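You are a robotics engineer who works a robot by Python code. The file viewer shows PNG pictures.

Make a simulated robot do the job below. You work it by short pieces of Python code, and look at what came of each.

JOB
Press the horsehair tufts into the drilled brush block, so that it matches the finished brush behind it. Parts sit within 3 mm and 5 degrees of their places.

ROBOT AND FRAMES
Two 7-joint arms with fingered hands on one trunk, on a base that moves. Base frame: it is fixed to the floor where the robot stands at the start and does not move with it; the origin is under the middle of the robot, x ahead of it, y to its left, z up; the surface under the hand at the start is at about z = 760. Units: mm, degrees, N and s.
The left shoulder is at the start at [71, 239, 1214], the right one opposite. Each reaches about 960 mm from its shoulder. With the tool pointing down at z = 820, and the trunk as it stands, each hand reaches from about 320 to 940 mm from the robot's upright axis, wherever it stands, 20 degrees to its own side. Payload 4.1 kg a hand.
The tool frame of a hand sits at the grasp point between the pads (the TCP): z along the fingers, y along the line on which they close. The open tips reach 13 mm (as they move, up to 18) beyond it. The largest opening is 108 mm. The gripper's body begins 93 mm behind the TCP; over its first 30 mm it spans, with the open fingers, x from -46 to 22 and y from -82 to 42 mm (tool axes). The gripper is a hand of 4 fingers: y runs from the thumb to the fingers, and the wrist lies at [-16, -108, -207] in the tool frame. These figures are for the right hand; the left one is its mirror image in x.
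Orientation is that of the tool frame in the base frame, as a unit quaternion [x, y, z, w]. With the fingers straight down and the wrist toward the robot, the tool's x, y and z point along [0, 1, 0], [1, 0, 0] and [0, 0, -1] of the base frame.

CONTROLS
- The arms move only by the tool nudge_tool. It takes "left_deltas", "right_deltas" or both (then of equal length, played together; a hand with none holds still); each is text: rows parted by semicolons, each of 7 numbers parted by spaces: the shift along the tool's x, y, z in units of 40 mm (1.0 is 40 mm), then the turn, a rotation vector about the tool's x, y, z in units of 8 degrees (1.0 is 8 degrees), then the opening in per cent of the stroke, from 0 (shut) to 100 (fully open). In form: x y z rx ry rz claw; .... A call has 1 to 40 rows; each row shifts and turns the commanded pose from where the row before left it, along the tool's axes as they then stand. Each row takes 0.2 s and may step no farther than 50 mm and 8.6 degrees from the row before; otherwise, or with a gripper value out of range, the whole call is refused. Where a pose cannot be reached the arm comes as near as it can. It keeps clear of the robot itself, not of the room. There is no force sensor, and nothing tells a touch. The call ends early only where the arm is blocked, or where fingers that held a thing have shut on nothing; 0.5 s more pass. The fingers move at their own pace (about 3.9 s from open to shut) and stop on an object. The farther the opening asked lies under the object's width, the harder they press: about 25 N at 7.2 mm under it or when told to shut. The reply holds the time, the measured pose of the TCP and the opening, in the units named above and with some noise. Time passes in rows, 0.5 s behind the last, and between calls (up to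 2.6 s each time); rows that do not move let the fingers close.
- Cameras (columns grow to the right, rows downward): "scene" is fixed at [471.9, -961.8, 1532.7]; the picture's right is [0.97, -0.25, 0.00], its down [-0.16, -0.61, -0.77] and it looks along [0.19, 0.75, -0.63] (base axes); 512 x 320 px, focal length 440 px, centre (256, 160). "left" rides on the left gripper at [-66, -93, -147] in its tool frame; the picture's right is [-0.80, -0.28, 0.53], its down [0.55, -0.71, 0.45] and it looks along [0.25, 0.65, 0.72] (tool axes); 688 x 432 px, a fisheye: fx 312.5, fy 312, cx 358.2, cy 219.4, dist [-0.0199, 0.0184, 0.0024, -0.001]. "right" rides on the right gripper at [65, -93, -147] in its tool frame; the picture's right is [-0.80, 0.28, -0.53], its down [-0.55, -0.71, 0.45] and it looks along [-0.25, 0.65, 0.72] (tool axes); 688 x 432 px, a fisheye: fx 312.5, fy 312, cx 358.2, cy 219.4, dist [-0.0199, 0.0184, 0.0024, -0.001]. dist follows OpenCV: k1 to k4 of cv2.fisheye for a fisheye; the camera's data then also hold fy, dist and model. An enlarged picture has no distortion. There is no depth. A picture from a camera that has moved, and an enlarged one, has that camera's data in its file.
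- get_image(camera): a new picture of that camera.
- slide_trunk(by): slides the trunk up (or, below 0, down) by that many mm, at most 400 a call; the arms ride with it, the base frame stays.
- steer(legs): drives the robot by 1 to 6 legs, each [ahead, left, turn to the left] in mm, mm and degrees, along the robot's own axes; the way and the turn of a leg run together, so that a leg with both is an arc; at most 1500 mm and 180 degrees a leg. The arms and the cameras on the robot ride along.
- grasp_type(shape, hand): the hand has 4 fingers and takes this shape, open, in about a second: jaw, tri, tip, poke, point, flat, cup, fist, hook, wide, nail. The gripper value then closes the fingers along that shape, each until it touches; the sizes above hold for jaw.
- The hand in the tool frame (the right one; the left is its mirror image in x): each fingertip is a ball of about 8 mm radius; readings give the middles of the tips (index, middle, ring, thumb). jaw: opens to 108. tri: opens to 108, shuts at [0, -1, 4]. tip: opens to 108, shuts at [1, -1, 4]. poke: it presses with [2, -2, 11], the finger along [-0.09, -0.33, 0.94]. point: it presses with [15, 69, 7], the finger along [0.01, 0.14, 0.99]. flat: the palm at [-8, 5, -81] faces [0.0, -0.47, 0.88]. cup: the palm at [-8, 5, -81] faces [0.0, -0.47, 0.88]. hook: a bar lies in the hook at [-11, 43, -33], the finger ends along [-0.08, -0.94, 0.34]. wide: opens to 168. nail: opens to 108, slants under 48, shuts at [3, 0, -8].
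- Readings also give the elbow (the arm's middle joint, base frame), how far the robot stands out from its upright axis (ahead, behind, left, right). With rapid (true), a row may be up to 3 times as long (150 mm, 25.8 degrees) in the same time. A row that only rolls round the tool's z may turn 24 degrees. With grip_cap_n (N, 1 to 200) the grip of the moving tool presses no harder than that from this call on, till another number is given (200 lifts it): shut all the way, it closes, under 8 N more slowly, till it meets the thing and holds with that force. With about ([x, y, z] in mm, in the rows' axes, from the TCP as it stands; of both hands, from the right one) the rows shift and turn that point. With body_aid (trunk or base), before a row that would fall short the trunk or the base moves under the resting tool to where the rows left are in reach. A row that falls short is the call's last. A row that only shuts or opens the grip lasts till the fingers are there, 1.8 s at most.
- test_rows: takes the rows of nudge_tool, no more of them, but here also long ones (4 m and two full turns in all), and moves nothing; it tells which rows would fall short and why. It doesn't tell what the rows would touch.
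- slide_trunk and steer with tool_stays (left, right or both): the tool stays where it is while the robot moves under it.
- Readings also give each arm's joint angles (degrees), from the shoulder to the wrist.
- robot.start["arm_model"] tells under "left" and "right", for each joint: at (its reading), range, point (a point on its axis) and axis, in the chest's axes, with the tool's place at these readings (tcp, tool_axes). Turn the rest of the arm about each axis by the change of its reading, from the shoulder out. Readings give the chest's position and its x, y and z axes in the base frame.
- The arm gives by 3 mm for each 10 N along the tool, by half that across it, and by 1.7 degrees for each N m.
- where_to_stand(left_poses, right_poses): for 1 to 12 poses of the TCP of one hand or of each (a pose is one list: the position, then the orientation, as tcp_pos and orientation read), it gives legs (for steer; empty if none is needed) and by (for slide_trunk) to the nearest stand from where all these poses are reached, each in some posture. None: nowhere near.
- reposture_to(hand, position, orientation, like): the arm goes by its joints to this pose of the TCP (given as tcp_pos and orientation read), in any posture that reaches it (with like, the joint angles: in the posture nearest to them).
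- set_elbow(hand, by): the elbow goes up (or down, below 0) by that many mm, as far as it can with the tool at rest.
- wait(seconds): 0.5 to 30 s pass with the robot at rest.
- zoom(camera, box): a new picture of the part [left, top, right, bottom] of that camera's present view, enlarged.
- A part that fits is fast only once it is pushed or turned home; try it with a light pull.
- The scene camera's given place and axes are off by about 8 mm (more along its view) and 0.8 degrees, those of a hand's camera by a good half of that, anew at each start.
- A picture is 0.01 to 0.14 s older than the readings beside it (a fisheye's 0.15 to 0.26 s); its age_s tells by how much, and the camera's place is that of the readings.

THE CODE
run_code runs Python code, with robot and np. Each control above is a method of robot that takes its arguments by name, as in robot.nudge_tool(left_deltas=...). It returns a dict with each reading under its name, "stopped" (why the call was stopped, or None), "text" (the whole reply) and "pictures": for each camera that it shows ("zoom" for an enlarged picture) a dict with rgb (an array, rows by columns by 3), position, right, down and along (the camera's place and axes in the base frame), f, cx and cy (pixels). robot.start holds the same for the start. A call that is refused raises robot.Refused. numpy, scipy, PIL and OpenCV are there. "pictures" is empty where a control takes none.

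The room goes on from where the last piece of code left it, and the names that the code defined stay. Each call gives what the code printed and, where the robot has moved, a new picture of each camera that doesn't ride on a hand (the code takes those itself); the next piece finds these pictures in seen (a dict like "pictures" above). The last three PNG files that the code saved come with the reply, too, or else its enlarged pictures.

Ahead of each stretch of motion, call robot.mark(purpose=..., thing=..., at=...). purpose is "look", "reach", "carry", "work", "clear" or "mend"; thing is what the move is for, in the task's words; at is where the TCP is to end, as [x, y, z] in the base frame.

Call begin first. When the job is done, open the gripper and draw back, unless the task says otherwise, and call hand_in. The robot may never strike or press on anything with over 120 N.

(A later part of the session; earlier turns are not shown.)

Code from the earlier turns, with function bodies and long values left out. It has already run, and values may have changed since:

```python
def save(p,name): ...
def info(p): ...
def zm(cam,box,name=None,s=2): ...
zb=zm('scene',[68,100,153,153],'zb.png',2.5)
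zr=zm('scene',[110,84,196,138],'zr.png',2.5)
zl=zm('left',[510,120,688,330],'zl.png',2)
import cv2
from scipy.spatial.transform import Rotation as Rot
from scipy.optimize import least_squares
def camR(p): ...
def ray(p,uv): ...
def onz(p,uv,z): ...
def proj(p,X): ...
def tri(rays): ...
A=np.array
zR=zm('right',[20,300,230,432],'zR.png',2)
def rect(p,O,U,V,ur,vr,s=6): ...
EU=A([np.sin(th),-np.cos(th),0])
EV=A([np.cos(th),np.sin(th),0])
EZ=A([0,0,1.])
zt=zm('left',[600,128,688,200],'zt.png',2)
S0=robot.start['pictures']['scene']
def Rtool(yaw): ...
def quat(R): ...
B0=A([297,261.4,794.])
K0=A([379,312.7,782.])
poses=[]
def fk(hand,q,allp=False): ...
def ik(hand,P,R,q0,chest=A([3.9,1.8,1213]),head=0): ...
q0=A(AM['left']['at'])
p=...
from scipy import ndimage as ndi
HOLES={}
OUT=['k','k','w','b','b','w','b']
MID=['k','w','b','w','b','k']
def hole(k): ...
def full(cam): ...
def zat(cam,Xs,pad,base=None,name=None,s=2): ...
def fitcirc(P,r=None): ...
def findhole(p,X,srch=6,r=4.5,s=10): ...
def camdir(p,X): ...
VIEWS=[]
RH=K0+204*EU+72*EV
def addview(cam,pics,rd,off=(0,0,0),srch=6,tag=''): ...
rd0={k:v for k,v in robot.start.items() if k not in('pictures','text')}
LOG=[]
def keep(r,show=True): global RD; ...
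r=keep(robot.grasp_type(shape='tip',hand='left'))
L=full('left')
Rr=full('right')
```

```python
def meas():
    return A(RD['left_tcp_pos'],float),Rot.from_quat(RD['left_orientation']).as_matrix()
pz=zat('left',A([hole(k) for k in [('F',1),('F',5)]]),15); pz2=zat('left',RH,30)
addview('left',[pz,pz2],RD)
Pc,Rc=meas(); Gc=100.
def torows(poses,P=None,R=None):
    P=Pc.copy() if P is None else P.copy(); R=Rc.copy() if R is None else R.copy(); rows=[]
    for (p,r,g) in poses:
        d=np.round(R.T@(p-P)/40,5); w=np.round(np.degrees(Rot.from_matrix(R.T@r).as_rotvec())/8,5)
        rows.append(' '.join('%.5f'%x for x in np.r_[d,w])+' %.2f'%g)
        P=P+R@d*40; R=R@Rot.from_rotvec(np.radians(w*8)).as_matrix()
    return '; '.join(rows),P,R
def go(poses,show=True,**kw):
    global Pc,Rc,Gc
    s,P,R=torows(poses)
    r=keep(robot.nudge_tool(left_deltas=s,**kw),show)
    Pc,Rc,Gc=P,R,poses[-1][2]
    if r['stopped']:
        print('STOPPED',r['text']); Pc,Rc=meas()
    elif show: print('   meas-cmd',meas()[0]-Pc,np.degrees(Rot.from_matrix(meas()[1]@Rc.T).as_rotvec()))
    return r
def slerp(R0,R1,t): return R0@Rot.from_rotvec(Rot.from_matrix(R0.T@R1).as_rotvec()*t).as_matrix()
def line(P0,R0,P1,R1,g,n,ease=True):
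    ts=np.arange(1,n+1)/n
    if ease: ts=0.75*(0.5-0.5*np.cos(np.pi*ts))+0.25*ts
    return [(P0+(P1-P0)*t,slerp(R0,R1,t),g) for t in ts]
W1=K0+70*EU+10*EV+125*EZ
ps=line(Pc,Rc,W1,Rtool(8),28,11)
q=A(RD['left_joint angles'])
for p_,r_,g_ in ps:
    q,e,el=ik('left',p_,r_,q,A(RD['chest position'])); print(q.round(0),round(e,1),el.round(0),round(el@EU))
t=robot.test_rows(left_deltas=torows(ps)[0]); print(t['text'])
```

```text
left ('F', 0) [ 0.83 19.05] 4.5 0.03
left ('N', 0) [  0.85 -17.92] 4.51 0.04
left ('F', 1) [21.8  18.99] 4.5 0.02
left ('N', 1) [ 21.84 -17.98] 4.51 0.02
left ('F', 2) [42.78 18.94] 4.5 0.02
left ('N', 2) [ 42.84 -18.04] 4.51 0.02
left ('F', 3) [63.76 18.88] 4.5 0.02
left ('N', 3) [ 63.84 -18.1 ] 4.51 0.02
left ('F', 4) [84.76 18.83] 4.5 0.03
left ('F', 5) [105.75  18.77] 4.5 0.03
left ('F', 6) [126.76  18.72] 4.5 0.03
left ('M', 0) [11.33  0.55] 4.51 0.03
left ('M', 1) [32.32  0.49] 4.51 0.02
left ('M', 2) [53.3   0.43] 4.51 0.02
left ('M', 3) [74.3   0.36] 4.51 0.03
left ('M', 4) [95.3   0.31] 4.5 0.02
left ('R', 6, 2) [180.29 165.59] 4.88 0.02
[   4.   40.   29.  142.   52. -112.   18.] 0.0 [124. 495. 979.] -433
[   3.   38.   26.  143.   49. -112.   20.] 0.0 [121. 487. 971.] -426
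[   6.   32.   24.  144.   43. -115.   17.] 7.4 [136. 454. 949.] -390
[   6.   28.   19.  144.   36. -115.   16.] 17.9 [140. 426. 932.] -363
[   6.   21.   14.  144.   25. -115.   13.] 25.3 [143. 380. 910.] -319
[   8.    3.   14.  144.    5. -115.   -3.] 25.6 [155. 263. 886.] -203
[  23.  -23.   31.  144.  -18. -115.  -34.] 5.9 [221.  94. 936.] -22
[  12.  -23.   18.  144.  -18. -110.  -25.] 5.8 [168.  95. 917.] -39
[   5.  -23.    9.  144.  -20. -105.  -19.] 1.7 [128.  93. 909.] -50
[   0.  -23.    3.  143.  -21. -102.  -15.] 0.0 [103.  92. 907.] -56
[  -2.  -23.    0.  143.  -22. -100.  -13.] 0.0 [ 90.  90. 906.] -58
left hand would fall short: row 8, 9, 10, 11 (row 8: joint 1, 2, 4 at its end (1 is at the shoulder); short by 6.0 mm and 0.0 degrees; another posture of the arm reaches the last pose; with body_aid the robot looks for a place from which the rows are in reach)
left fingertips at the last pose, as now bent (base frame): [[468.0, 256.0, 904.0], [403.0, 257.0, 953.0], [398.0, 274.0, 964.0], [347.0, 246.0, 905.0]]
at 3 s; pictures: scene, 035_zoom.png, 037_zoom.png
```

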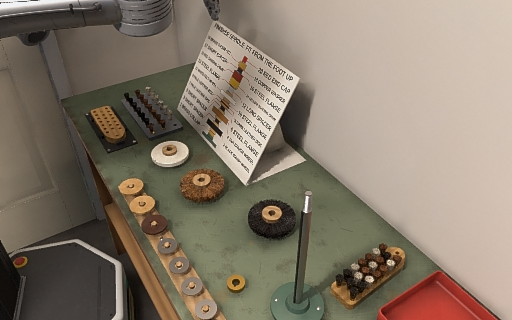

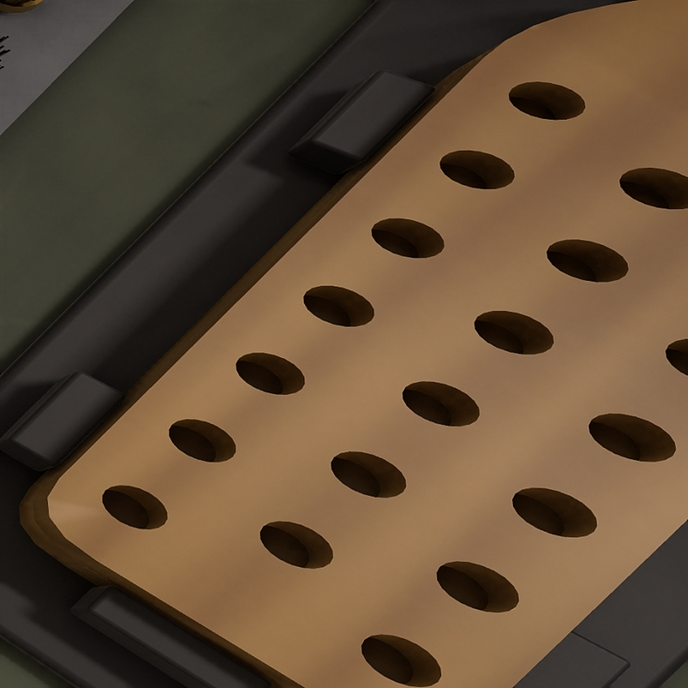

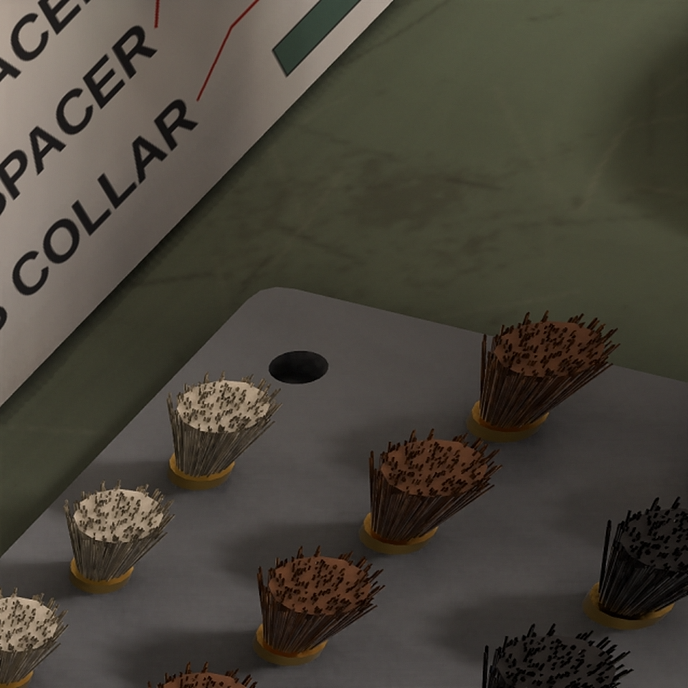

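```python
for W1,yw in [(A([455,365,868.]),-12),(A([465,350,865.]),-10)]:
    ps=line(Pc,Rc,W1,Rtool(yw),28,10)
    q=A(RD['left_joint angles'])
    for p_,r_,g_ in ps:
        q,e,el=ik('left',p_,r_,q,A(RD['chest position'])); print(q.round(0),round(e,1),el.round(0),round(el@EU))
    t=robot.test_rows(left_deltas=torows(ps)[0]); print(t['text'])
save(L,'l.png')
```

```text
[   4.   40.   29.  141.   52. -111.   17.] 0.0 [123. 495. 979.] -434
[   3.   38.   27.  141.   50. -110.   16.] 0.0 [116. 487. 971.] -428
[   1.   36.   24.  141.   47. -107.   14.] 0.0 [107. 476. 960.] -420
[  -0.   34.   21.  141.   44. -104.   12.] 0.0 [ 97. 462. 949.] -410
[  -2.   31.   17.  140.   40. -100.   10.] 0.0 [ 86. 447. 938.] -400
[ -4.  29.  13. 139.  36. -97.   8.] 0.0 [ 75. 433. 929.] -389
[ -5.  27.   9. 137.  33. -93.   6.] 0.0 [ 67. 419. 921.] -379
[ -6.  26.   7. 135.  31. -91.   4.] 0.0 [ 60. 409. 916.] -371
[ -7.  25.   5. 134.  29. -88.   3.] 0.0 [ 56. 401. 912.] -365
[ -7.  24.   4. 133.  28. -87.   2.] 0.0 [ 54. 397. 910.] -361
every row is in reach
left fingertips at the last pose, as now bent (base frame): [[513.0, 351.0, 865.0], [452.0, 375.0, 914.0], [453.0, 392.0, 925.0], [396.0, 384.0, 866.0]]
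[   4.   40.   29.  141.   52. -111.   17.] 0.0 [123. 495. 979.] -434
[   3.   38.   27.  141.   50. -110.   16.] 0.0 [117. 487. 970.] -427
[   2.   36.   23.  141.   46. -107.   15.] 0.0 [110. 475. 960.] -418
[   0.   34.   19.  141.   42. -104.   13.] 0.0 [100. 460. 948.] -408
[  -2.   31.   15.  140.   38. -100.   12.] 0.0 [ 91. 445. 936.] -396
[ -3.  29.  10. 138.  33. -97.  10.] 0.0 [ 82. 429. 927.] -383
[ -4.  27.   7. 137.  30. -93.   8.] 0.0 [ 74. 415. 919.] -372
[ -5.  25.   4. 135.  27. -90.   7.] 0.0 [ 69. 403. 913.] -363
[ -5.  24.   2. 133.  25. -88.   6.] 0.0 [ 65. 395. 909.] -356
[ -5.  23.   1. 133.  24. -87.   6.] 0.0 [ 63. 390. 907.] -352
every row is in reach
left fingertips at the last pose, as now bent (base frame): [[523.0, 338.0, 862.0], [462.0, 359.0, 911.0], [462.0, 377.0, 922.0], [405.0, 366.0, 863.0]]
at 3 s; pictures: scene, l.png
```

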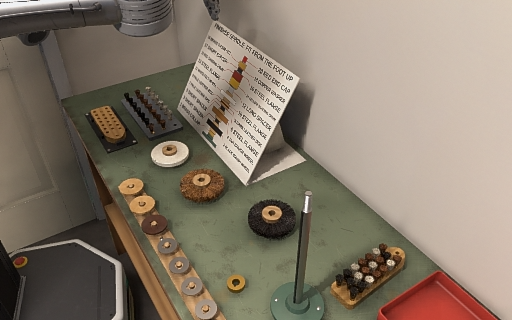

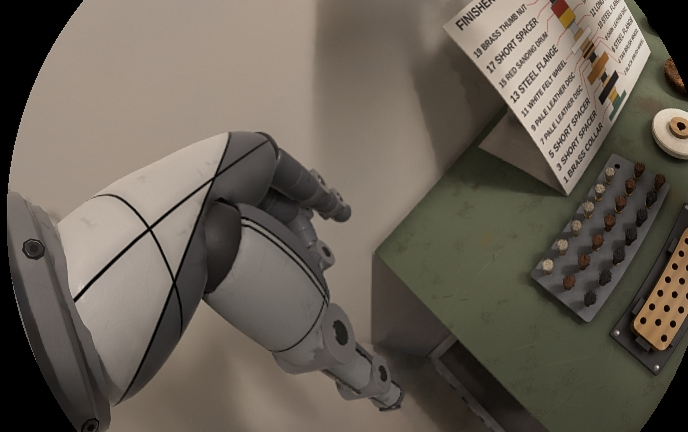

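```python
W1=A([452,348,860.])
ps=line(Pc,Rc,W1,Rtool(-10),26,12)
t=robot.test_rows(left_deltas=torows(ps)[0]); print(t['text'])
assert 'every row is in reach' in t['text']
robot.mark(purpose='reach',thing='black horsehair tuft',at=[float(x) for x in K0+26*EZ])
r=go(ps); print(r['text']); print(A(RD['left_elbow'])@EU)
L=full('left'); save(L,'l.png')
```

```text
every row is in reach
left fingertips at the last pose, as now bent (base frame): [[510.0, 337.0, 857.0], [449.0, 358.0, 906.0], [449.0, 375.0, 917.0], [392.0, 365.0, 858.0]]
t 5.1 stop stopped in row 4 (left hand): the arm was blocked; the commanded pose is now the measured one P [ 435.   461.7 1039.6] yaw -18.77 tilt [-0.33 -0.81] w 31.0
   tips [[-0.5, 18.5, 3.6], [9.1, -3.8, -54.9], [27.1, -6.3, -63.1], [0.5, -22.7, 2.3]] q [2.9, 39.8, 27.7, 142.0, 51.7, -110.1, 18.3] chest [5.5, 2.6, 1258.1]
STOPPED clock: 5.1
left_tcp_pos: [435.0, 461.7, 1039.6]
left_orientation: [0.713, 0.701, -0.007, 0.003]
left_width: 31.0
left_shape: tip
left_fingertips: [[-0.5, 18.5, 3.6], [9.1, -3.8, -54.9], [27.1, -6.3, -63.1], [0.5, -22.7, 2.3]]
left_joint angles: [2.9, 39.8, 27.7, 142.0, 51.7, -110.1, 18.3]
left_elbow: [117.7, 495.4, 975.4]
right_tcp_pos: [592.0, 113.5, 1104.6]
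right_orientation: [0.707, 0.707, -0.001, -0.001]
right_width: 107.8
right_shape: jaw
right_fingertips: [[9.0, 60.7, 4.4], [-10.6, 62.3, 4.3], [-27.5, 61.4, -0.9], [-7.0, -60.9, 1.8]]
right_joint angles: [88.0, 21.5, -60.1, 91.0, -127.8, 97.8, -100.7]
right_elbow: [476.4, -238.0, 1280.1]
left joints allow a turn about the tool's z of: [220.0, -20.0]
trunk travel left (down, up): [-766.0, 174.0]
robot x, y, heading: [-0.1, -4.2, -0.2]
stands out: [673.0, 289.0, 578.0, 315.0]
chest position: [5.5, 2.6, 1258.1]
chest axes: [[1.0, -0.0018, -0.0044], [0.0018, 1.0, -0.0018], [0.0044, 0.0018, 1.0]]
stopped in row 4 (left hand): the arm was blocked; the commanded pose is now the measured one
clock: 5.1
left_tcp_pos: [435.0, 461.7, 1039.6]
left_orientation: [0.713, 0.701, -0.007, 0.003]
left_width: 31.0
left_shape: tip
left_fingertips: [[-0.5, 18.5, 3.6], [9.1, -3.8, -54.9], [27.1, -6.3, -63.1], [0.5, -22.7, 2.3]]
left_joint angles: [2.9, 39.8, 27.7, 142.0, 51.7, -110.1, 18.3]
left_elbow: [117.7, 495.4, 975.4]
right_tcp_pos: [592.0, 113.5, 1104.6]
right_orientation: [0.707, 0.707, -0.001, -0.001]
right_width: 107.8
right_shape: jaw
right_fingertips: [[9.0, 60.7, 4.4], [-10.6, 62.3, 4.3], [-27.5, 61.4, -0.9], [-7.0, -60.9, 1.8]]
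right_joint angles: [88.0, 21.5, -60.1, 91.0, -127.8, 97.8, -100.7]
right_elbow: [476.4, -238.0, 1280.1]
left joints allow a turn about the tool's z of: [220.0, -20.0]
trunk travel left (down, up): [-766.0, 174.0]
robot x, y, heading: [-0.1, -4.2, -0.2]
stands out: [673.0, 289.0, 578.0, 315.0]
chest position: [5.5, 2.6, 1258.1]
chest axes: [[1.0, -0.0018, -0.0044], [0.0018, 1.0, -0.0018], [0.0044, 0.0018, 1.0]]
stopped in row 4 (left hand): the arm was blocked; the commanded pose is now the measured one
-435.70456377029797
at 5 s; pictures: scene, l.png
```

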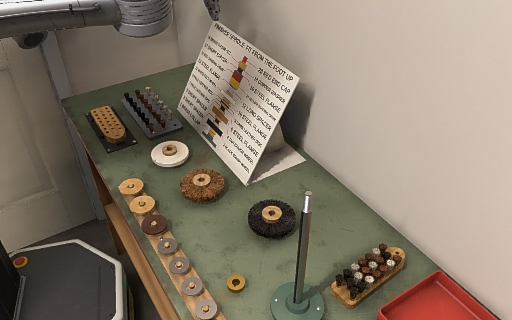

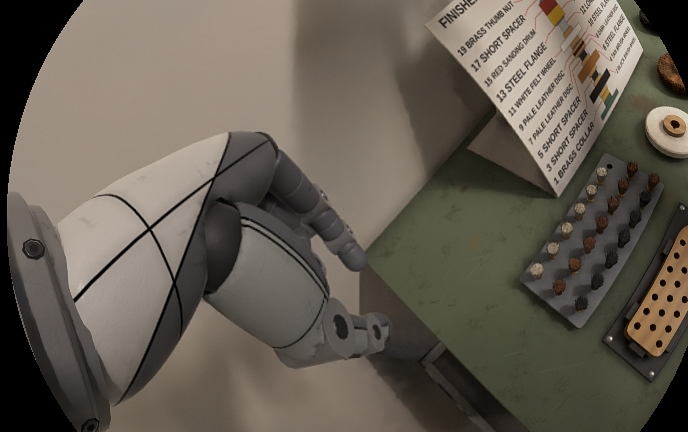

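```python
for du,dv in [(160,-220),(160,-180)]:
    ch=A(RD['chest position'])+du*EU+dv*EV; print(ch)
    for p_ in poses:
        for dz in (0,45):
            q,e,el=ik('left',A(p_[:3])+dz*EZ,Rot.from_quat(p_[3:]).as_matrix(),q0,A(ch)); print('  ',q.round(0),round(e,1),el.round(0),round(el@EU))
for z in (200,300,400):
    print(z,[ (onz(S0,uv,z)@A([EU,EV]).T).round(0) for uv in [(77,239),(121,263),(118,320)]],[onz(S0,uv,z).round(0) for uv in [(77,239),(121,263),(118,320)]])
za=zm('scene',[60,180,220,320],'za.png',2)
zc=zm('scene',[0,0,130,81],'zc.png',2)
zd=zm('right',[420,300,640,432],'zd.png',1.5)
```

```text
[-155.06 -216.99 1258.1 ]
   [-12.  29.  15. 121.  41. -77. -12.] 0.0 [-140.  210.  929.] -243
   [-10.  31.  18. 126.  44. -83.  -8.] 0.0 [-129.  224.  936.] -253
   [ -7.  24.  -2. 126.  25. -78.   2.] 0.0 [-104.  176.  908.] -199
   [ -4.  27.  -0. 131.  28. -85.   6.] 0.0 [-87. 193. 916.] -210
   [ -3.  21.   3. 116.  -6. -88.  48.] 0.0 [-81. 159. 901.] -177
   [ -1.  24.   3. 121.  -3. -95.  49.] 0.0 [-67. 180. 911.] -192
   [  3.  17. -13. 115. -15. -96.  60.] 0.0 [-37. 126. 894.] -132
   [   6.   20.  -13.  120.  -13. -104.   59.] 0.0 [-16. 140. 901.] -138
   [ -9.  22.   9. 121.  13. -79.  19.] 0.0 [-119.  169.  906.] -198
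   [ -7.  26.  10. 126.  16. -86.  21.] 0.0 [-107.  190.  915.] -214
   [  2.  28.  10. 103.  19. -73.  16.] 0.0 [-44. 204. 925.] -208
   [  3.  31.  11. 108.  21. -79.  18.] 0.0 [-37. 221. 936.] -222
   [ 10.  18. -10. 105.  -0. -80.  34.] 0.0 [ 15. 130. 905.] -120
   [ 13.  21. -11. 110.   3. -87.  35.] 0.0 [ 30. 145. 915.] -129
   [ 12.  31.   8.  89.  21. -69.  15.] 0.0 [ 21. 217. 947.] -200
   [ 12.  34.   8.  94.  23. -75.  17.] 0.0 [ 26. 231. 959.] -212
   [ 18.  21.  -6.  92.   6. -74.  30.] 0.0 [ 64. 149. 929.] -122
   [ 19.  24.  -6.  97.   8. -80.  31.] 0.0 [ 74. 163. 940.] -132
[-116.97 -204.77 1258.1 ]
   [-17.  26.  17. 127.  41. -77. -12.] 0.0 [-139.  207.  928.] -240
   [-16.  28.  20. 132.  44. -83.  -9.] 0.0 [-128.  222.  933.] -250
   [-12.  23.  -2. 131.  23. -79.   2.] 0.0 [-104.  178.  908.] -201
   [-10.  25.  -1. 136.  26. -86.   6.] 0.0 [-86. 196. 913.] -213
   [ -8.  18.   3. 121.  -8. -88.  47.] 0.0 [-78. 155. 896.] -172
   [ -6.  22.   4. 127.  -5. -97.  48.] 0.0 [-63. 178. 904.] -189
   [ -2.  16. -14. 120. -18. -97.  60.] 0.0 [-34. 130. 888.] -134
   [   1.   18.  -14.  126.  -16. -105.   59.] 0.0 [-10. 144. 894.] -140
   [-14.  20.   9. 127.  12. -79.  18.] 0.0 [-117.  164.  904.] -192
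   [-12.  23.  10. 132.  15. -86.  20.] 0.0 [-104.  187.  911.] -210
   [ -3.  26.  11. 110.  18. -74.  16.] 0.0 [-42. 206. 917.] -209
   [ -2.  29.  12. 115.  20. -81.  18.] 0.0 [-34. 224. 927.] -223
   [  5.  17. -12. 111.  -2. -82.  35.] 0.0 [ 19. 138. 896.] -126
   [  8.  20. -12. 117.   0. -89.  36.] 0.0 [ 37. 154. 905.] -135
   [  6.  29.   9.  97.  20. -71.  15.] 0.0 [ 23. 223. 934.] -206
   [  7.  32.  10. 102.  22. -77.  17.] 0.0 [ 29. 239. 945.] -219
   [ 12.  21.  -7. 100.   4. -77.  31.] 0.0 [ 68. 159. 915.] -130
   [ 14.  23.  -7. 105.   7. -84.  32.] 0.0 [ 81. 174. 926.] -141
200 [array([-273.,  169.]), array([-69., 277.]), array([150., 191.])] [array([ 78., 312., 200.]), array([242., 150., 200.]), array([228., -85., 200.])]
300 [array([-173.,  168.]), array([ 16., 267.]), array([218., 188.])] [array([107., 216., 300.]), array([259.,  67., 300.]), array([ 246., -150.,  300.])]
400 [array([-73., 167.]), array([100., 258.]), array([287., 186.])] [array([137., 121., 400.]), array([277., -17., 400.]), array([ 264., -216.,  400.])]
at 5 s; pictures: za.png, zc.png, zd.png
```

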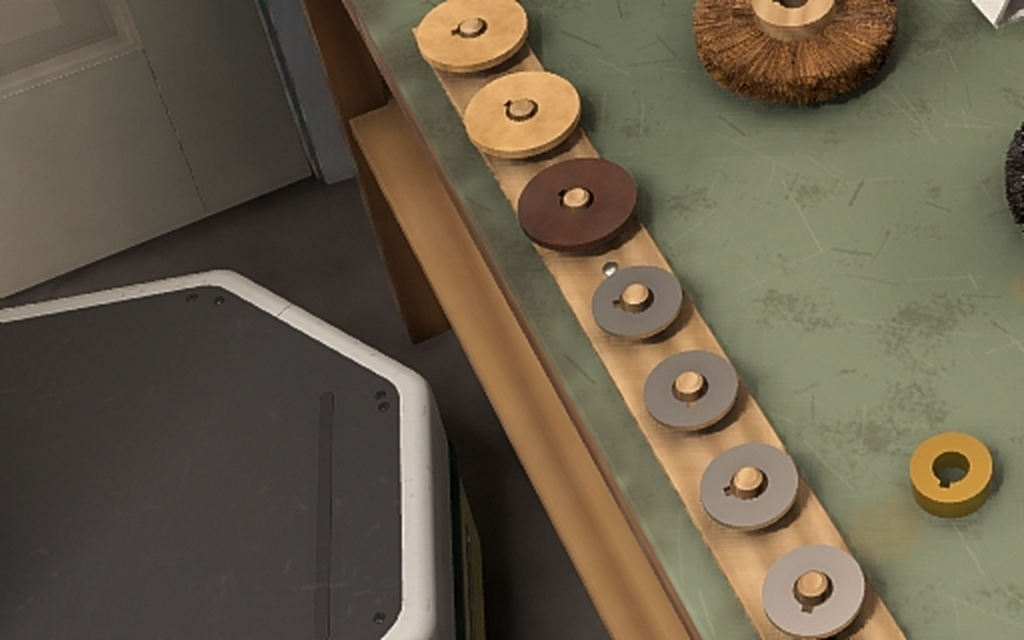

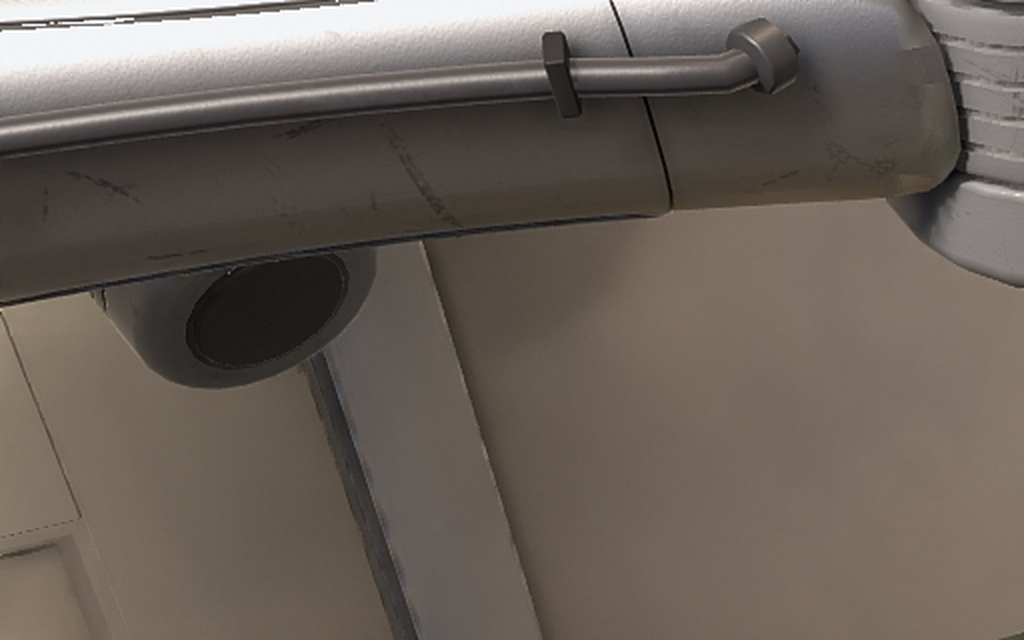

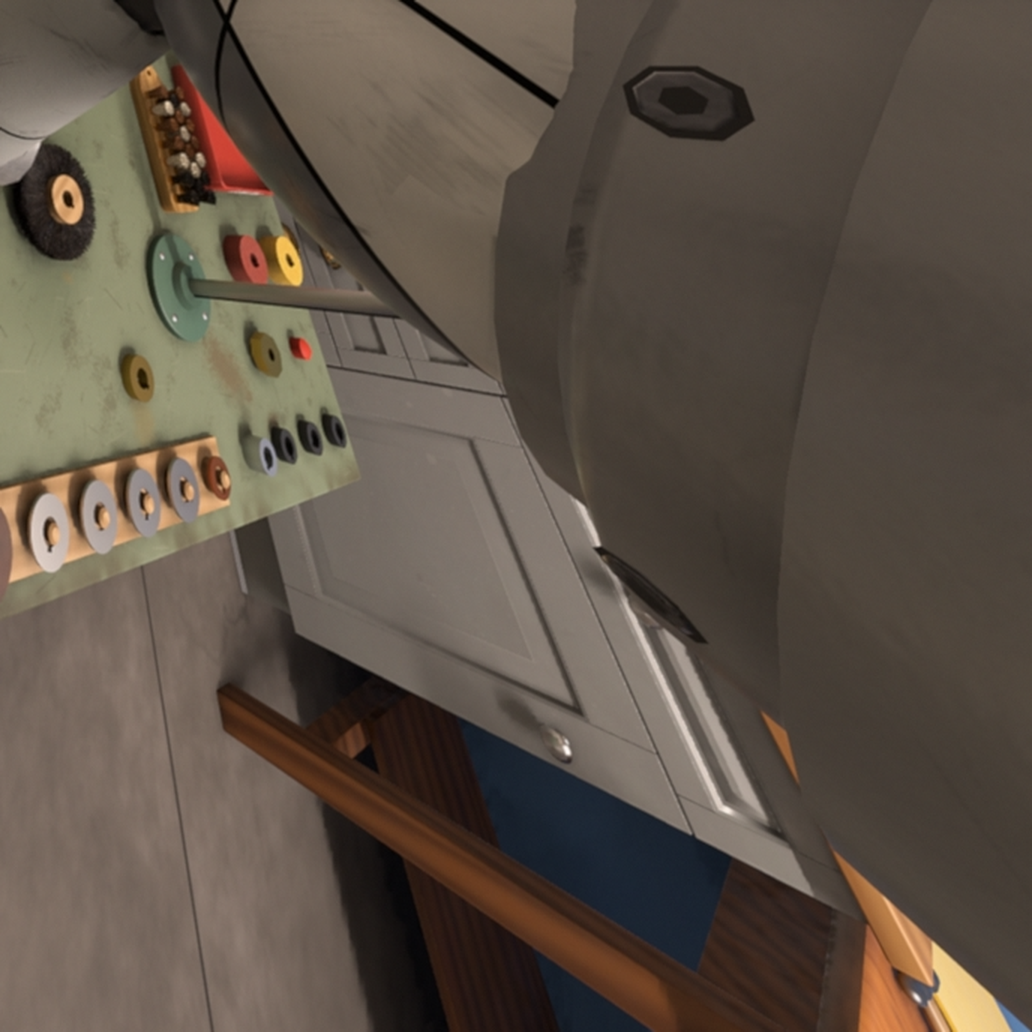

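```python
for uv in [(230,730),(245,593),(0,1030),(300,1030)]:
    X=onz(zd,A(uv)/1.5,0); print(X,X@EU,X@EV)
ze=zm('right',[480,380,620,432],'ze.png',1.5); print(info(ze))
zf=zm('right',[60,380,200,432],'zf.png',1.5); print(info(zf))
zg=zm('left',[500,380,640,432],'zg.png',1.5); print(info(zg))
```

```text
[  162.54 -1704.91     0.  ] 1672.9800128954835 -366.421295117174
[  367.54 -1804.21     0.  ] 1830.191034900091 -201.595838220753
[ -153.06 -1096.84     0.  ] 997.5424472701286 -481.03495037466394
[ -149.28 -1847.91     0.  ] 1713.8103505253616 -707.0328829911285
{'position': array([ 500.2,  180.6, 1252.2]), 'right': array([ 0.28, -0.8 ,  0.53]), 'down': array([-0.71, -0.55, -0.44]), 'along': array([ 0.65, -0.25, -0.72]), 'f': 702.2, 'cx': -321.7, 'cy': -279.1, 'age_s': 0.184}
{'position': array([ 500.2,  180.6, 1252.2]), 'right': array([ 0.28, -0.8 ,  0.53]), 'down': array([-0.71, -0.55, -0.44]), 'along': array([ 0.65, -0.25, -0.72]), 'f': 451.9, 'cx': 968.9, 'cy': -281.1, 'age_s': 0.184}
{'position': array([ 342. ,  399.9, 1188.4]), 'right': array([-0.3 , -0.8 , -0.52]), 'down': array([-0.7 ,  0.56, -0.45]), 'along': array([ 0.65,  0.23, -0.73]), 'f': 430.3, 'cx': -234.8, 'cy': -234.8, 'age_s': 0.189}
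at 5 s; pictures: ze.png, zf.png, zg.png
```

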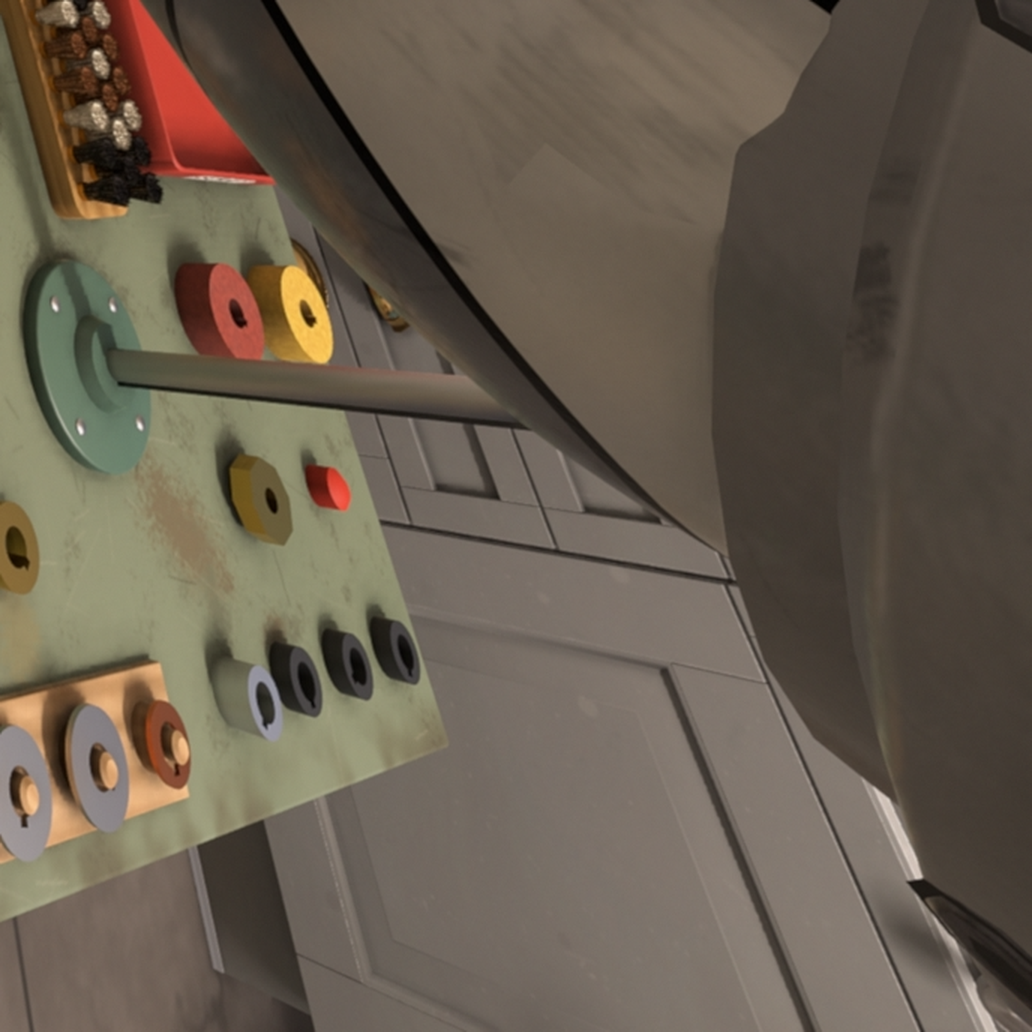

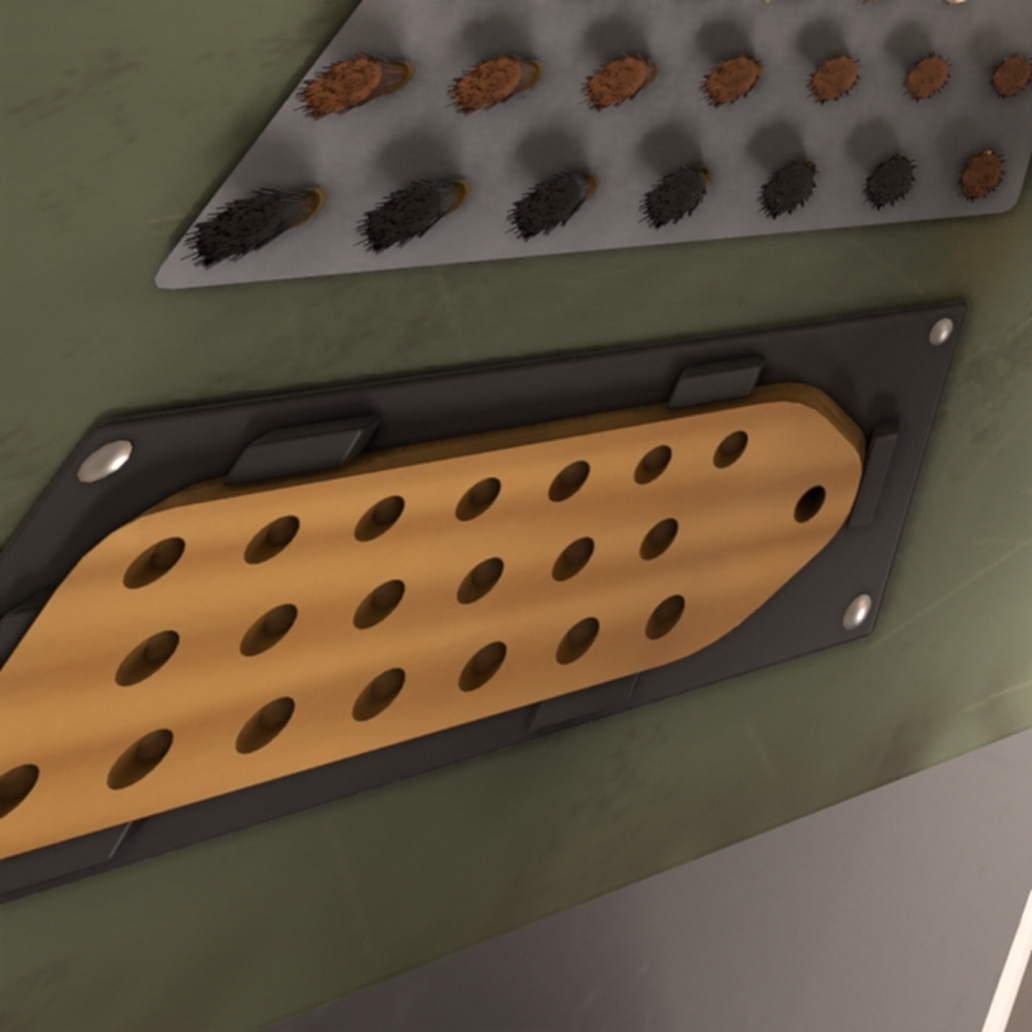

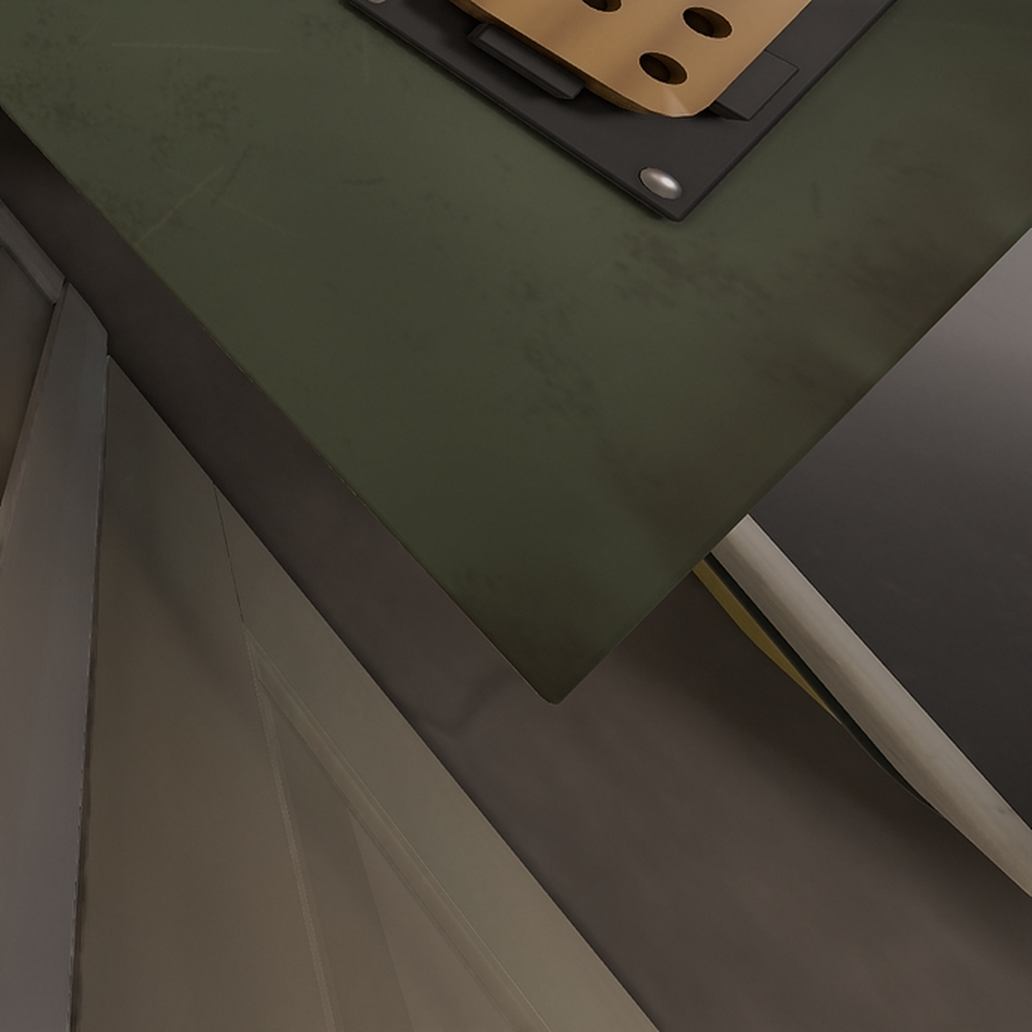

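```python
robot.mark(purpose='mend',thing='room for the left elbow, on the way to the tufts',at=[float(x) for x in Pc+150*EU-210*EV])
r=keep(robot.steer(legs=[[22,-77,0],[-176,-130,0]])); print(r['text'])
Pc,Rc=meas()
L=full('left'); save(L,'l.png'); Rr=full('right'); save(Rr,'r.png')
```

```text
t 8.1 stop None P [ 278.6  255.7 1040.5] yaw -18.61 tilt [-0.17 -0.81] w 27.8
   tips [[-1.5, 21.9, 3.9], [9.2, -4.1, -51.8], [27.2, -6.6, -60.5], [1.2, -21.5, 3.1]] q [2.9, 39.8, 27.6, 142.0, 51.7, -110.0, 18.3] chest [-148.7, -204.7, 1259.3]
clock: 8.1
left_tcp_pos: [278.6, 255.7, 1040.5]
left_orientation: [0.712, 0.702, -0.006, 0.004]
left_width: 27.8
left_shape: tip
left_fingertips: [[-1.5, 21.9, 3.9], [9.2, -4.1, -51.8], [27.2, -6.6, -60.5], [1.2, -21.5, 3.1]]
left_joint angles: [2.9, 39.8, 27.6, 142.0, 51.7, -110.0, 18.3]
left_elbow: [-37.9, 286.3, 976.7]
right_tcp_pos: [436.3, -90.3, 1104.4]
right_orientation: [0.706, 0.708, -0.001, 0.0]
right_width: 107.8
right_shape: jaw
right_fingertips: [[9.0, 60.7, 4.4], [-10.6, 62.3, 4.3], [-27.5, 61.4, -0.9], [-7.0, -60.9, 1.8]]
right_joint angles: [88.1, 21.5, -60.1, 91.0, -127.8, 97.8, -100.7]
right_elbow: [322.3, -438.6, 1283.8]
trunk travel left (down, up): [-766.0, 174.0]
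robot x, y, heading: [-157.5, -209.9, 0.3]
stands out: [672.0, 289.0, 578.0, 315.0]
chest position: [-148.7, -204.7, 1259.3]
chest axes: [[1.0, 0.0015, -0.0039], [-0.0015, 1.0, -0.0021], [0.0039, 0.0021, 1.0]]
at 8 s; pictures: scene, l.png, r.png
```

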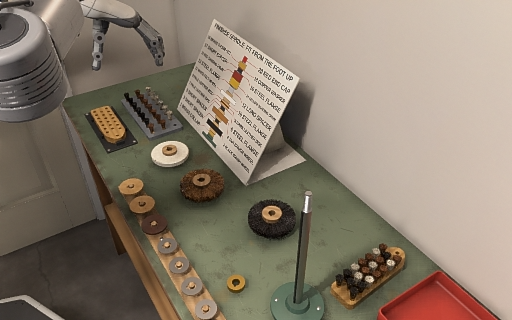

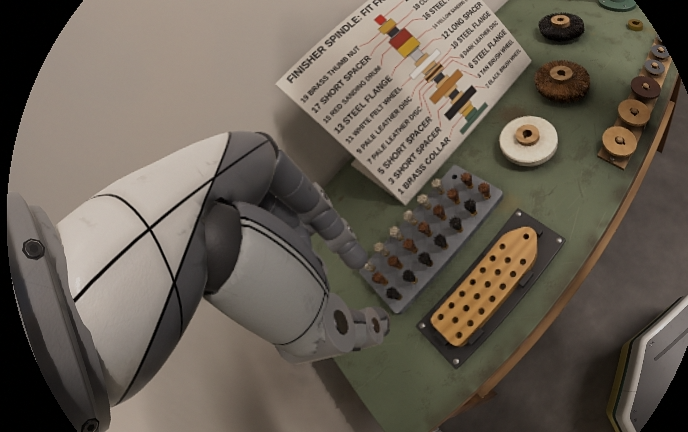

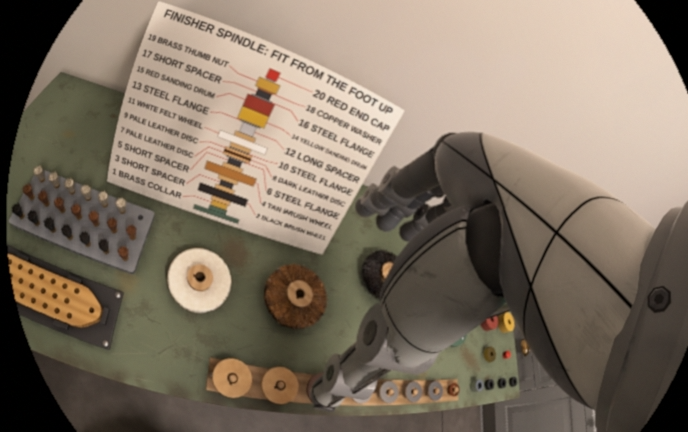

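```python
def zc_(cam,X,half,name=None,s=1.5):
    # zoom centred near X, showing about +-half mm
    base=full(cam); q=proj(base,X)[0]; d=np.linalg.norm(X-base['position']); h=half/d*base['f']; H,W=base['rgb'].shape[:2]
    hx,hy=(h*1.6,h) if cam=='scene' else (h,h)
    hx=min(hx,max(2,min(q[0],W-q[0]))); hy=min(hy,max(2,min(q[1],H-q[1])))
    return zm(cam,[max(0,q[0]-hx),max(0,q[1]-hy),min(W,q[0]+hx),min(H,q[1]+hy)],name,s)
p1=zc_('left',hole(('M',1)),40);p2=zc_('left',hole(('M',4)),40);p3=zc_('left',RH,30)
addview('left',[p1,p2,p3],RD)
p1=zc_('right',hole(('M',2)),40);p2=zc_('right',hole(('M',4)),40);p3=zc_('right',RH,30)
addview('right',[p1,p2,p3],RD,off=-4*EU+5*EV,srch=8)
W1=K0+115*EZ-25*EV+8*EU
ps=line(Pc,Rc,W1,Rtool(22),24,10)
t=robot.test_rows(left_deltas=torows(ps)[0]); print(t['text'])
assert 'every row is in reach' in t['text']
robot.mark(purpose='reach',thing='black horsehair tuft',at=[float(x) for x in K0+26*EZ])
r=go(ps); print(RD['left_elbow'],A(RD['left_elbow'])@EU)
L=full('left'); save(L,'l.png'); Rr=full('right'); save(Rr,'r.png')
P,R=meas(); zL=zc_('left',P+R@A([0,0,4]),35,'zL.png')
```

```text
left ('F', 0) [ 0.47 19.54] 4.44 0.02
left ('N', 0) [  0.34 -16.87] 4.46 0.03
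left ('F', 1) [21.21 19.53] 4.44 0.02
left ('N', 1) [ 21.1  -16.89] 4.46 0.04
left ('F', 2) [41.96 19.52] 4.45 0.02
left ('N', 2) [ 41.87 -16.92] 4.46 0.04
left ('F', 3) [62.72 19.51] 4.44 0.02
left ('N', 3) [ 62.65 -16.94] 4.46 0.03
left ('M', 0) [10.78  1.33] 4.45 0.03
left ('M', 1) [31.53  1.32] 4.45 0.03
left ('M', 2) [52.3  1.3] 4.45 0.03
left ('M', 3) [73.08  1.29] 4.45 0.02
left ('F', 4) [83.49 19.52] 4.45 0.02
left ('N', 4) [ 83.45 -16.95] 4.46 0.02
left ('F', 5) [104.28  19.51] 4.45 0.02
left ('N', 5) [104.26 -16.97] 4.46 0.02
left ('F', 6) [125.08  19.51] 4.44 0.02
left ('N', 6) [125.08 -17.  ] 4.46 0.02
left ('M', 4) [93.87  1.28] 4.45 0.02
left ('M', 5) [114.67   1.28] 4.46 0.02
left ('R', 6, 2) [178.54 164.4 ] 4.82 0.03
right ('F', 0) [-2.07 22.24] 4.31 0.04
right ('F', 1) [18.53 22.27] 4.3 0.04
right ('N', 1) [ 18.51 -14.01] 4.33 0.04
right ('F', 2) [39.14 22.31] 4.29 0.03
right ('N', 2) [ 39.15 -13.94] 4.32 0.03
right ('F', 3) [59.78 22.38] 4.29 0.04
right ('N', 3) [ 59.78 -13.91] 4.32 0.03
right ('F', 4) [80.38 22.5 ] 4.27 0.04
right ('N', 4) [ 80.39 -13.85] 4.3 0.04
right ('F', 5) [100.99  22.56] 4.26 0.03
right ('N', 5) [101.03 -13.8 ] 4.28 0.03
right ('F', 6) [121.61  22.61] 4.26 0.03
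right ('N', 6) [121.64 -13.75] 4.27 0.03
right ('M', 0) [8.23 4.1 ] 4.32 0.03
right ('M', 1) [28.84  4.15] 4.31 0.04
right ('M', 2) [49.45  4.2 ] 4.3 0.03
right ('M', 3) [70.06  4.28] 4.29 0.04
right ('M', 4) [90.68  4.33] 4.27 0.03
right ('M', 5) [111.34   4.41] 4.27 0.03
right ('R', 6, 2) [174.28 167.49] 4.82 0.02
every row is in reach
left fingertips at the last pose, as now bent (base frame): [[377.0, 303.0, 894.0], [350.0, 303.0, 949.0], [340.0, 318.0, 958.0], [336.0, 289.0, 895.0]]
t 11.1 stop None P [356.  297.3 898.6] yaw 4.37 tilt [0. 0.] w 25.5
   tips [[0.0, 20.8, 5.0], [9.2, -4.1, -51.8], [27.2, -6.6, -60.5], [1.0, -21.1, 3.0]] q [0.1, 34.7, 8.0, 120.9, 20.0, -87.7, 29.9] chest [-148.9, -205.0, 1259.3]
   meas-cmd [-1.64 -0.14  1.6 ] [0.   0.   0.17]
[-52.8, 253.0, 947.3] -257.02944846581306
at 11 s; pictures: scene, l.png, r.png, zL.png
```

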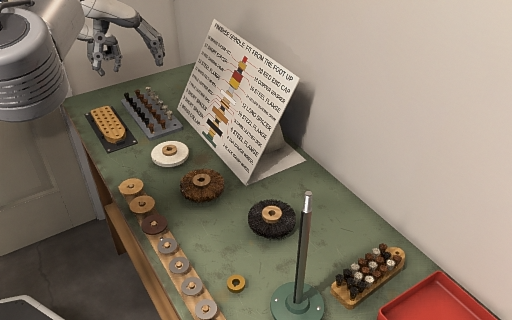

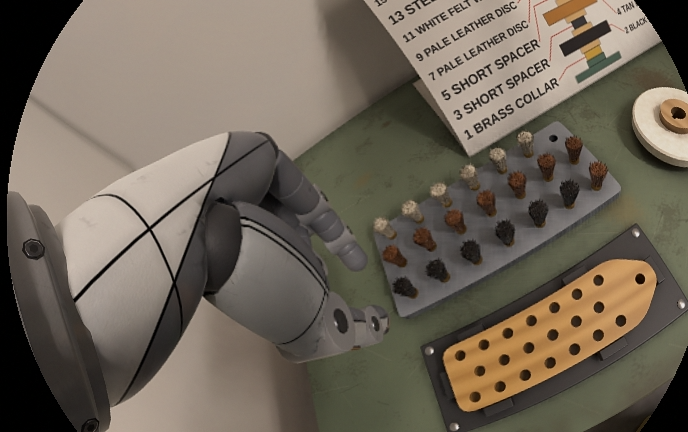

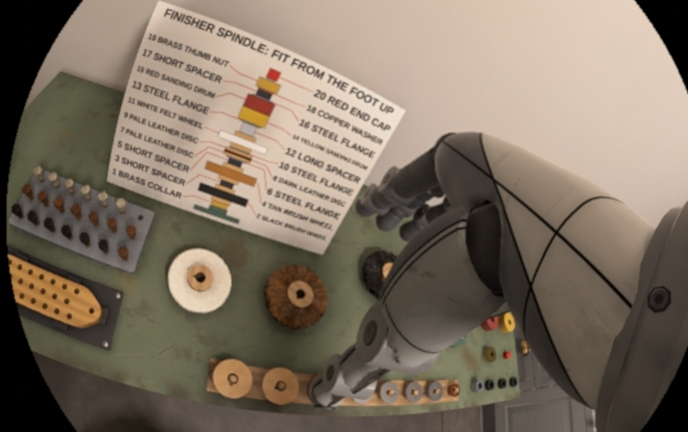

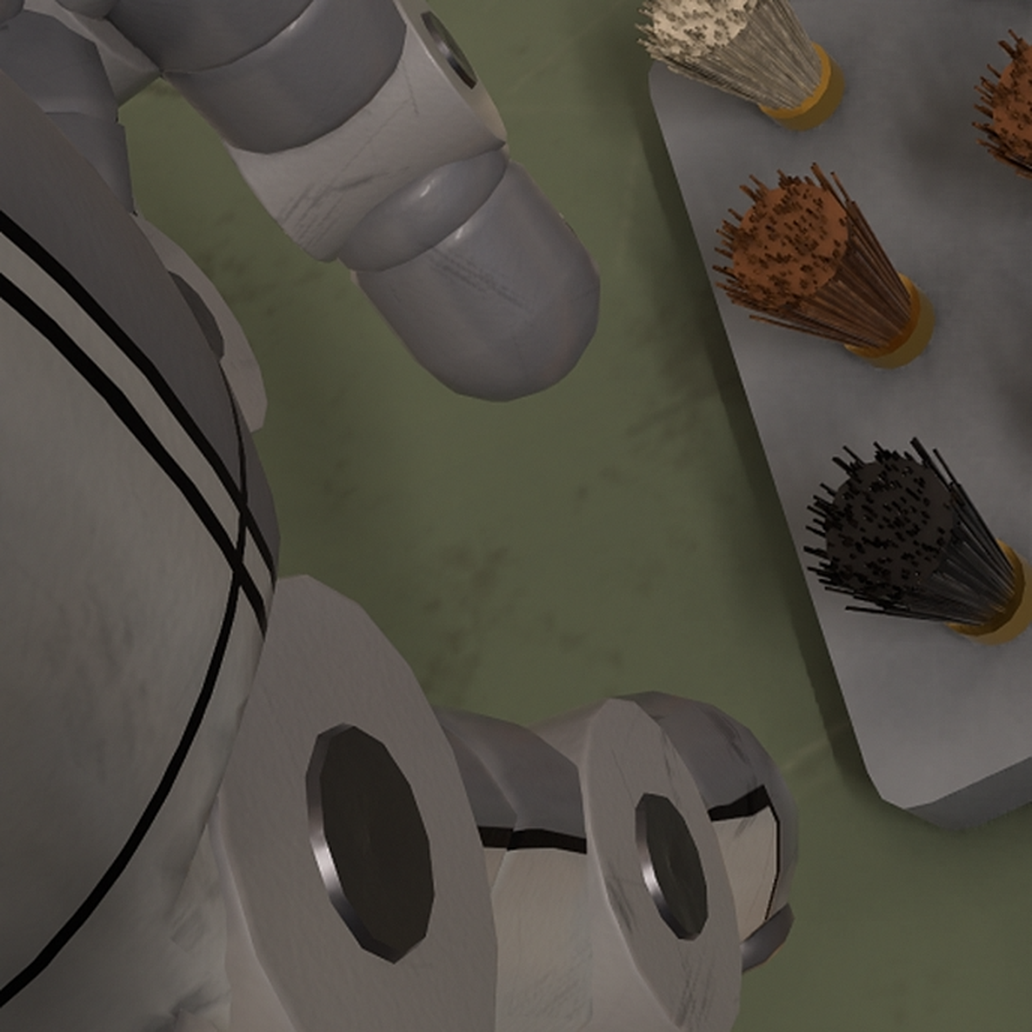

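```python
def RT(rel): return Rtool(17.8+rel)
import io,contextlib
def quiet(f,*a,**k):
    with contextlib.redirect_stdout(io.StringIO()): return f(*a,**k)
p1=zc_('left',hole(('M',1)),35);p2=zc_('left',hole(('M',4)),35);p3=zc_('left',RH,30);p4=zc_('left',hole(('M',2)),35)
quiet(addview,'left',[p1,p2,p3,p4],RD); print(len(VIEWS[-1]['obs']))
for V in VIEWS:
    if V['cam']=='scene': continue
    P=A(V['rd'][V['cam']+'_tcp_pos']); R=Rot.from_quat(V['rd'][V['cam']+'_orientation']).as_matrix()
    print(V['cam'],R.T@(V['pos']-P),np.degrees(Rot.from_matrix(R.T@V['R']).as_rotvec()))
def rv(x): return Rot.from_rotvec(np.radians(x)).as_matrix()
def orth(R): return Rot.from_matrix(R).as_matrix()
CI={'left':0,'right':1,'scene':2}
def model(x):
    b=x[18:21]; a=np.radians(x[21]); eu=A([np.sin(a),-np.cos(a),0]); ev=A([np.cos(a),np.sin(a),0])
    a2=np.radians(x[27]); eu2=A([np.sin(a2),-np.cos(a2),0]); ev2=A([np.cos(a2),np.sin(a2),0])
    def pt(k):
        if k[0]=='R': return x[24:27]+(k[1]-6)*x[28]*eu2+(k[2]-2)*x[29]*ev2
        u,v=HOLES[k]; return b+u/21*x[22]*eu+v/18.5*x[23]*ev
    return pt
def vpose(x,i):
    V=VIEWS[i]; c=x[6*CI[V['cam']]:][:6]; n=x[30+6*i:][:6]; R=orth(V['R'])
    return V['pos']+R@c[:3]+n[:3], rv(n[3:])@R@rv(c[3:])
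def ba():
    x0=np.r_[np.zeros(18),297,261.4,794,17.8,21,18.5,509.5,141.4,782,17.8,34,36,np.zeros(6*len(VIEWS))]
    def f(x):
        pt=model(x); res=[x[:18]/np.r_[3,3,5,.4,.4,.4,3,3,5,.4,.4,.4,6,6,12,.6,.6,.6],[(x[22]-21)/.02,(x[27]-x[21])/.5,(x[28]-34)/.2,(x[29]-36)/.3]]
        for i,V in enumerate(VIEWS):
            p,R=vpose(x,i); res.append(x[30+6*i:][:6]/np.r_[.5,.5,.5,.05,.05,.05])
            if not V['obs']: continue
            c=(A([pt(k) for k in V['obs']])-p)@R; d=A(list(V['obs'].values()))
            res.append(((c-d*np.linalg.norm(c,axis=1)[:,None])/0.03).ravel())
        return np.concatenate(res)
    s=least_squares(f,x0,loss='soft_l1',f_scale=2); sd=np.sqrt(np.diag(np.linalg.inv(s.jac.T@s.jac)))
    x=s.x
    for n,i in CI.items(): print(n,x[6*i:6*i+6],sd[6*i:6*i+6])
    print(x[18:30],sd[18:30]); print(x[30:].reshape(-1,6)); print('rms',np.sqrt(np.mean(s.fun**2)))
    return x
XB=ba()
```

```text
20
left [ -66.1   -93.42 -147.94] [ -34.29  -48.31 -141.28]
right [  65.22  -91.62 -147.56] [-34.34  48.05 141.47]
left [ -66.85  -92.82 -146.98] [ -34.47  -48.06 -141.24]
left [ -65.    -91.92 -147.44] [ -34.24  -48.11 -141.33]
right [  65.45  -92.32 -147.86] [-34.33  47.98 141.38]
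left [ -66.97  -93.49 -146.5 ] [ -34.15  -47.93 -141.34]
left [ 0.3  -3.76  6.89  0.23 -0.53  0.15] [1.89 2.   2.91 0.07 0.07 0.09]
right [ 7.26 -0.39  5.21  0.07  0.1   0.33] [2.37 1.69 2.75 0.08 0.07 0.1 ]
scene [ 7.61  7.15 11.85  0.21  0.05  0.2 ] [2.99 2.52 3.16 0.05 0.11 0.09]
[307.87 263.16 788.85  17.68  20.95  18.44 520.08 142.36 776.91  17.68  34.    36.  ] [1.79 1.68 3.18 0.12 0.03 0.03 1.72 1.54 3.19 0.51 0.2  0.3 ]
[[ 0.2   0.    0.15 -0.01  0.04  0.05]
 [ 0.37  0.36 -0.79  0.01 -0.02  0.03]
 [ 0.04 -0.02 -0.04  0.    0.   -0.  ]
 [ 0.24  0.3  -0.5  -0.04  0.03 -0.02]
 [-1.61 -1.15  0.59  0.03  0.    0.  ]
 [-0.29 -0.5   0.88 -0.01  0.01 -0.04]
 [ 0.31  0.74 -0.21  0.05 -0.08 -0.02]]
rms 0.47296043221011963
at 11 s; pictures: 079_zoom.png, 081_zoom.png, 083_zoom.png
```

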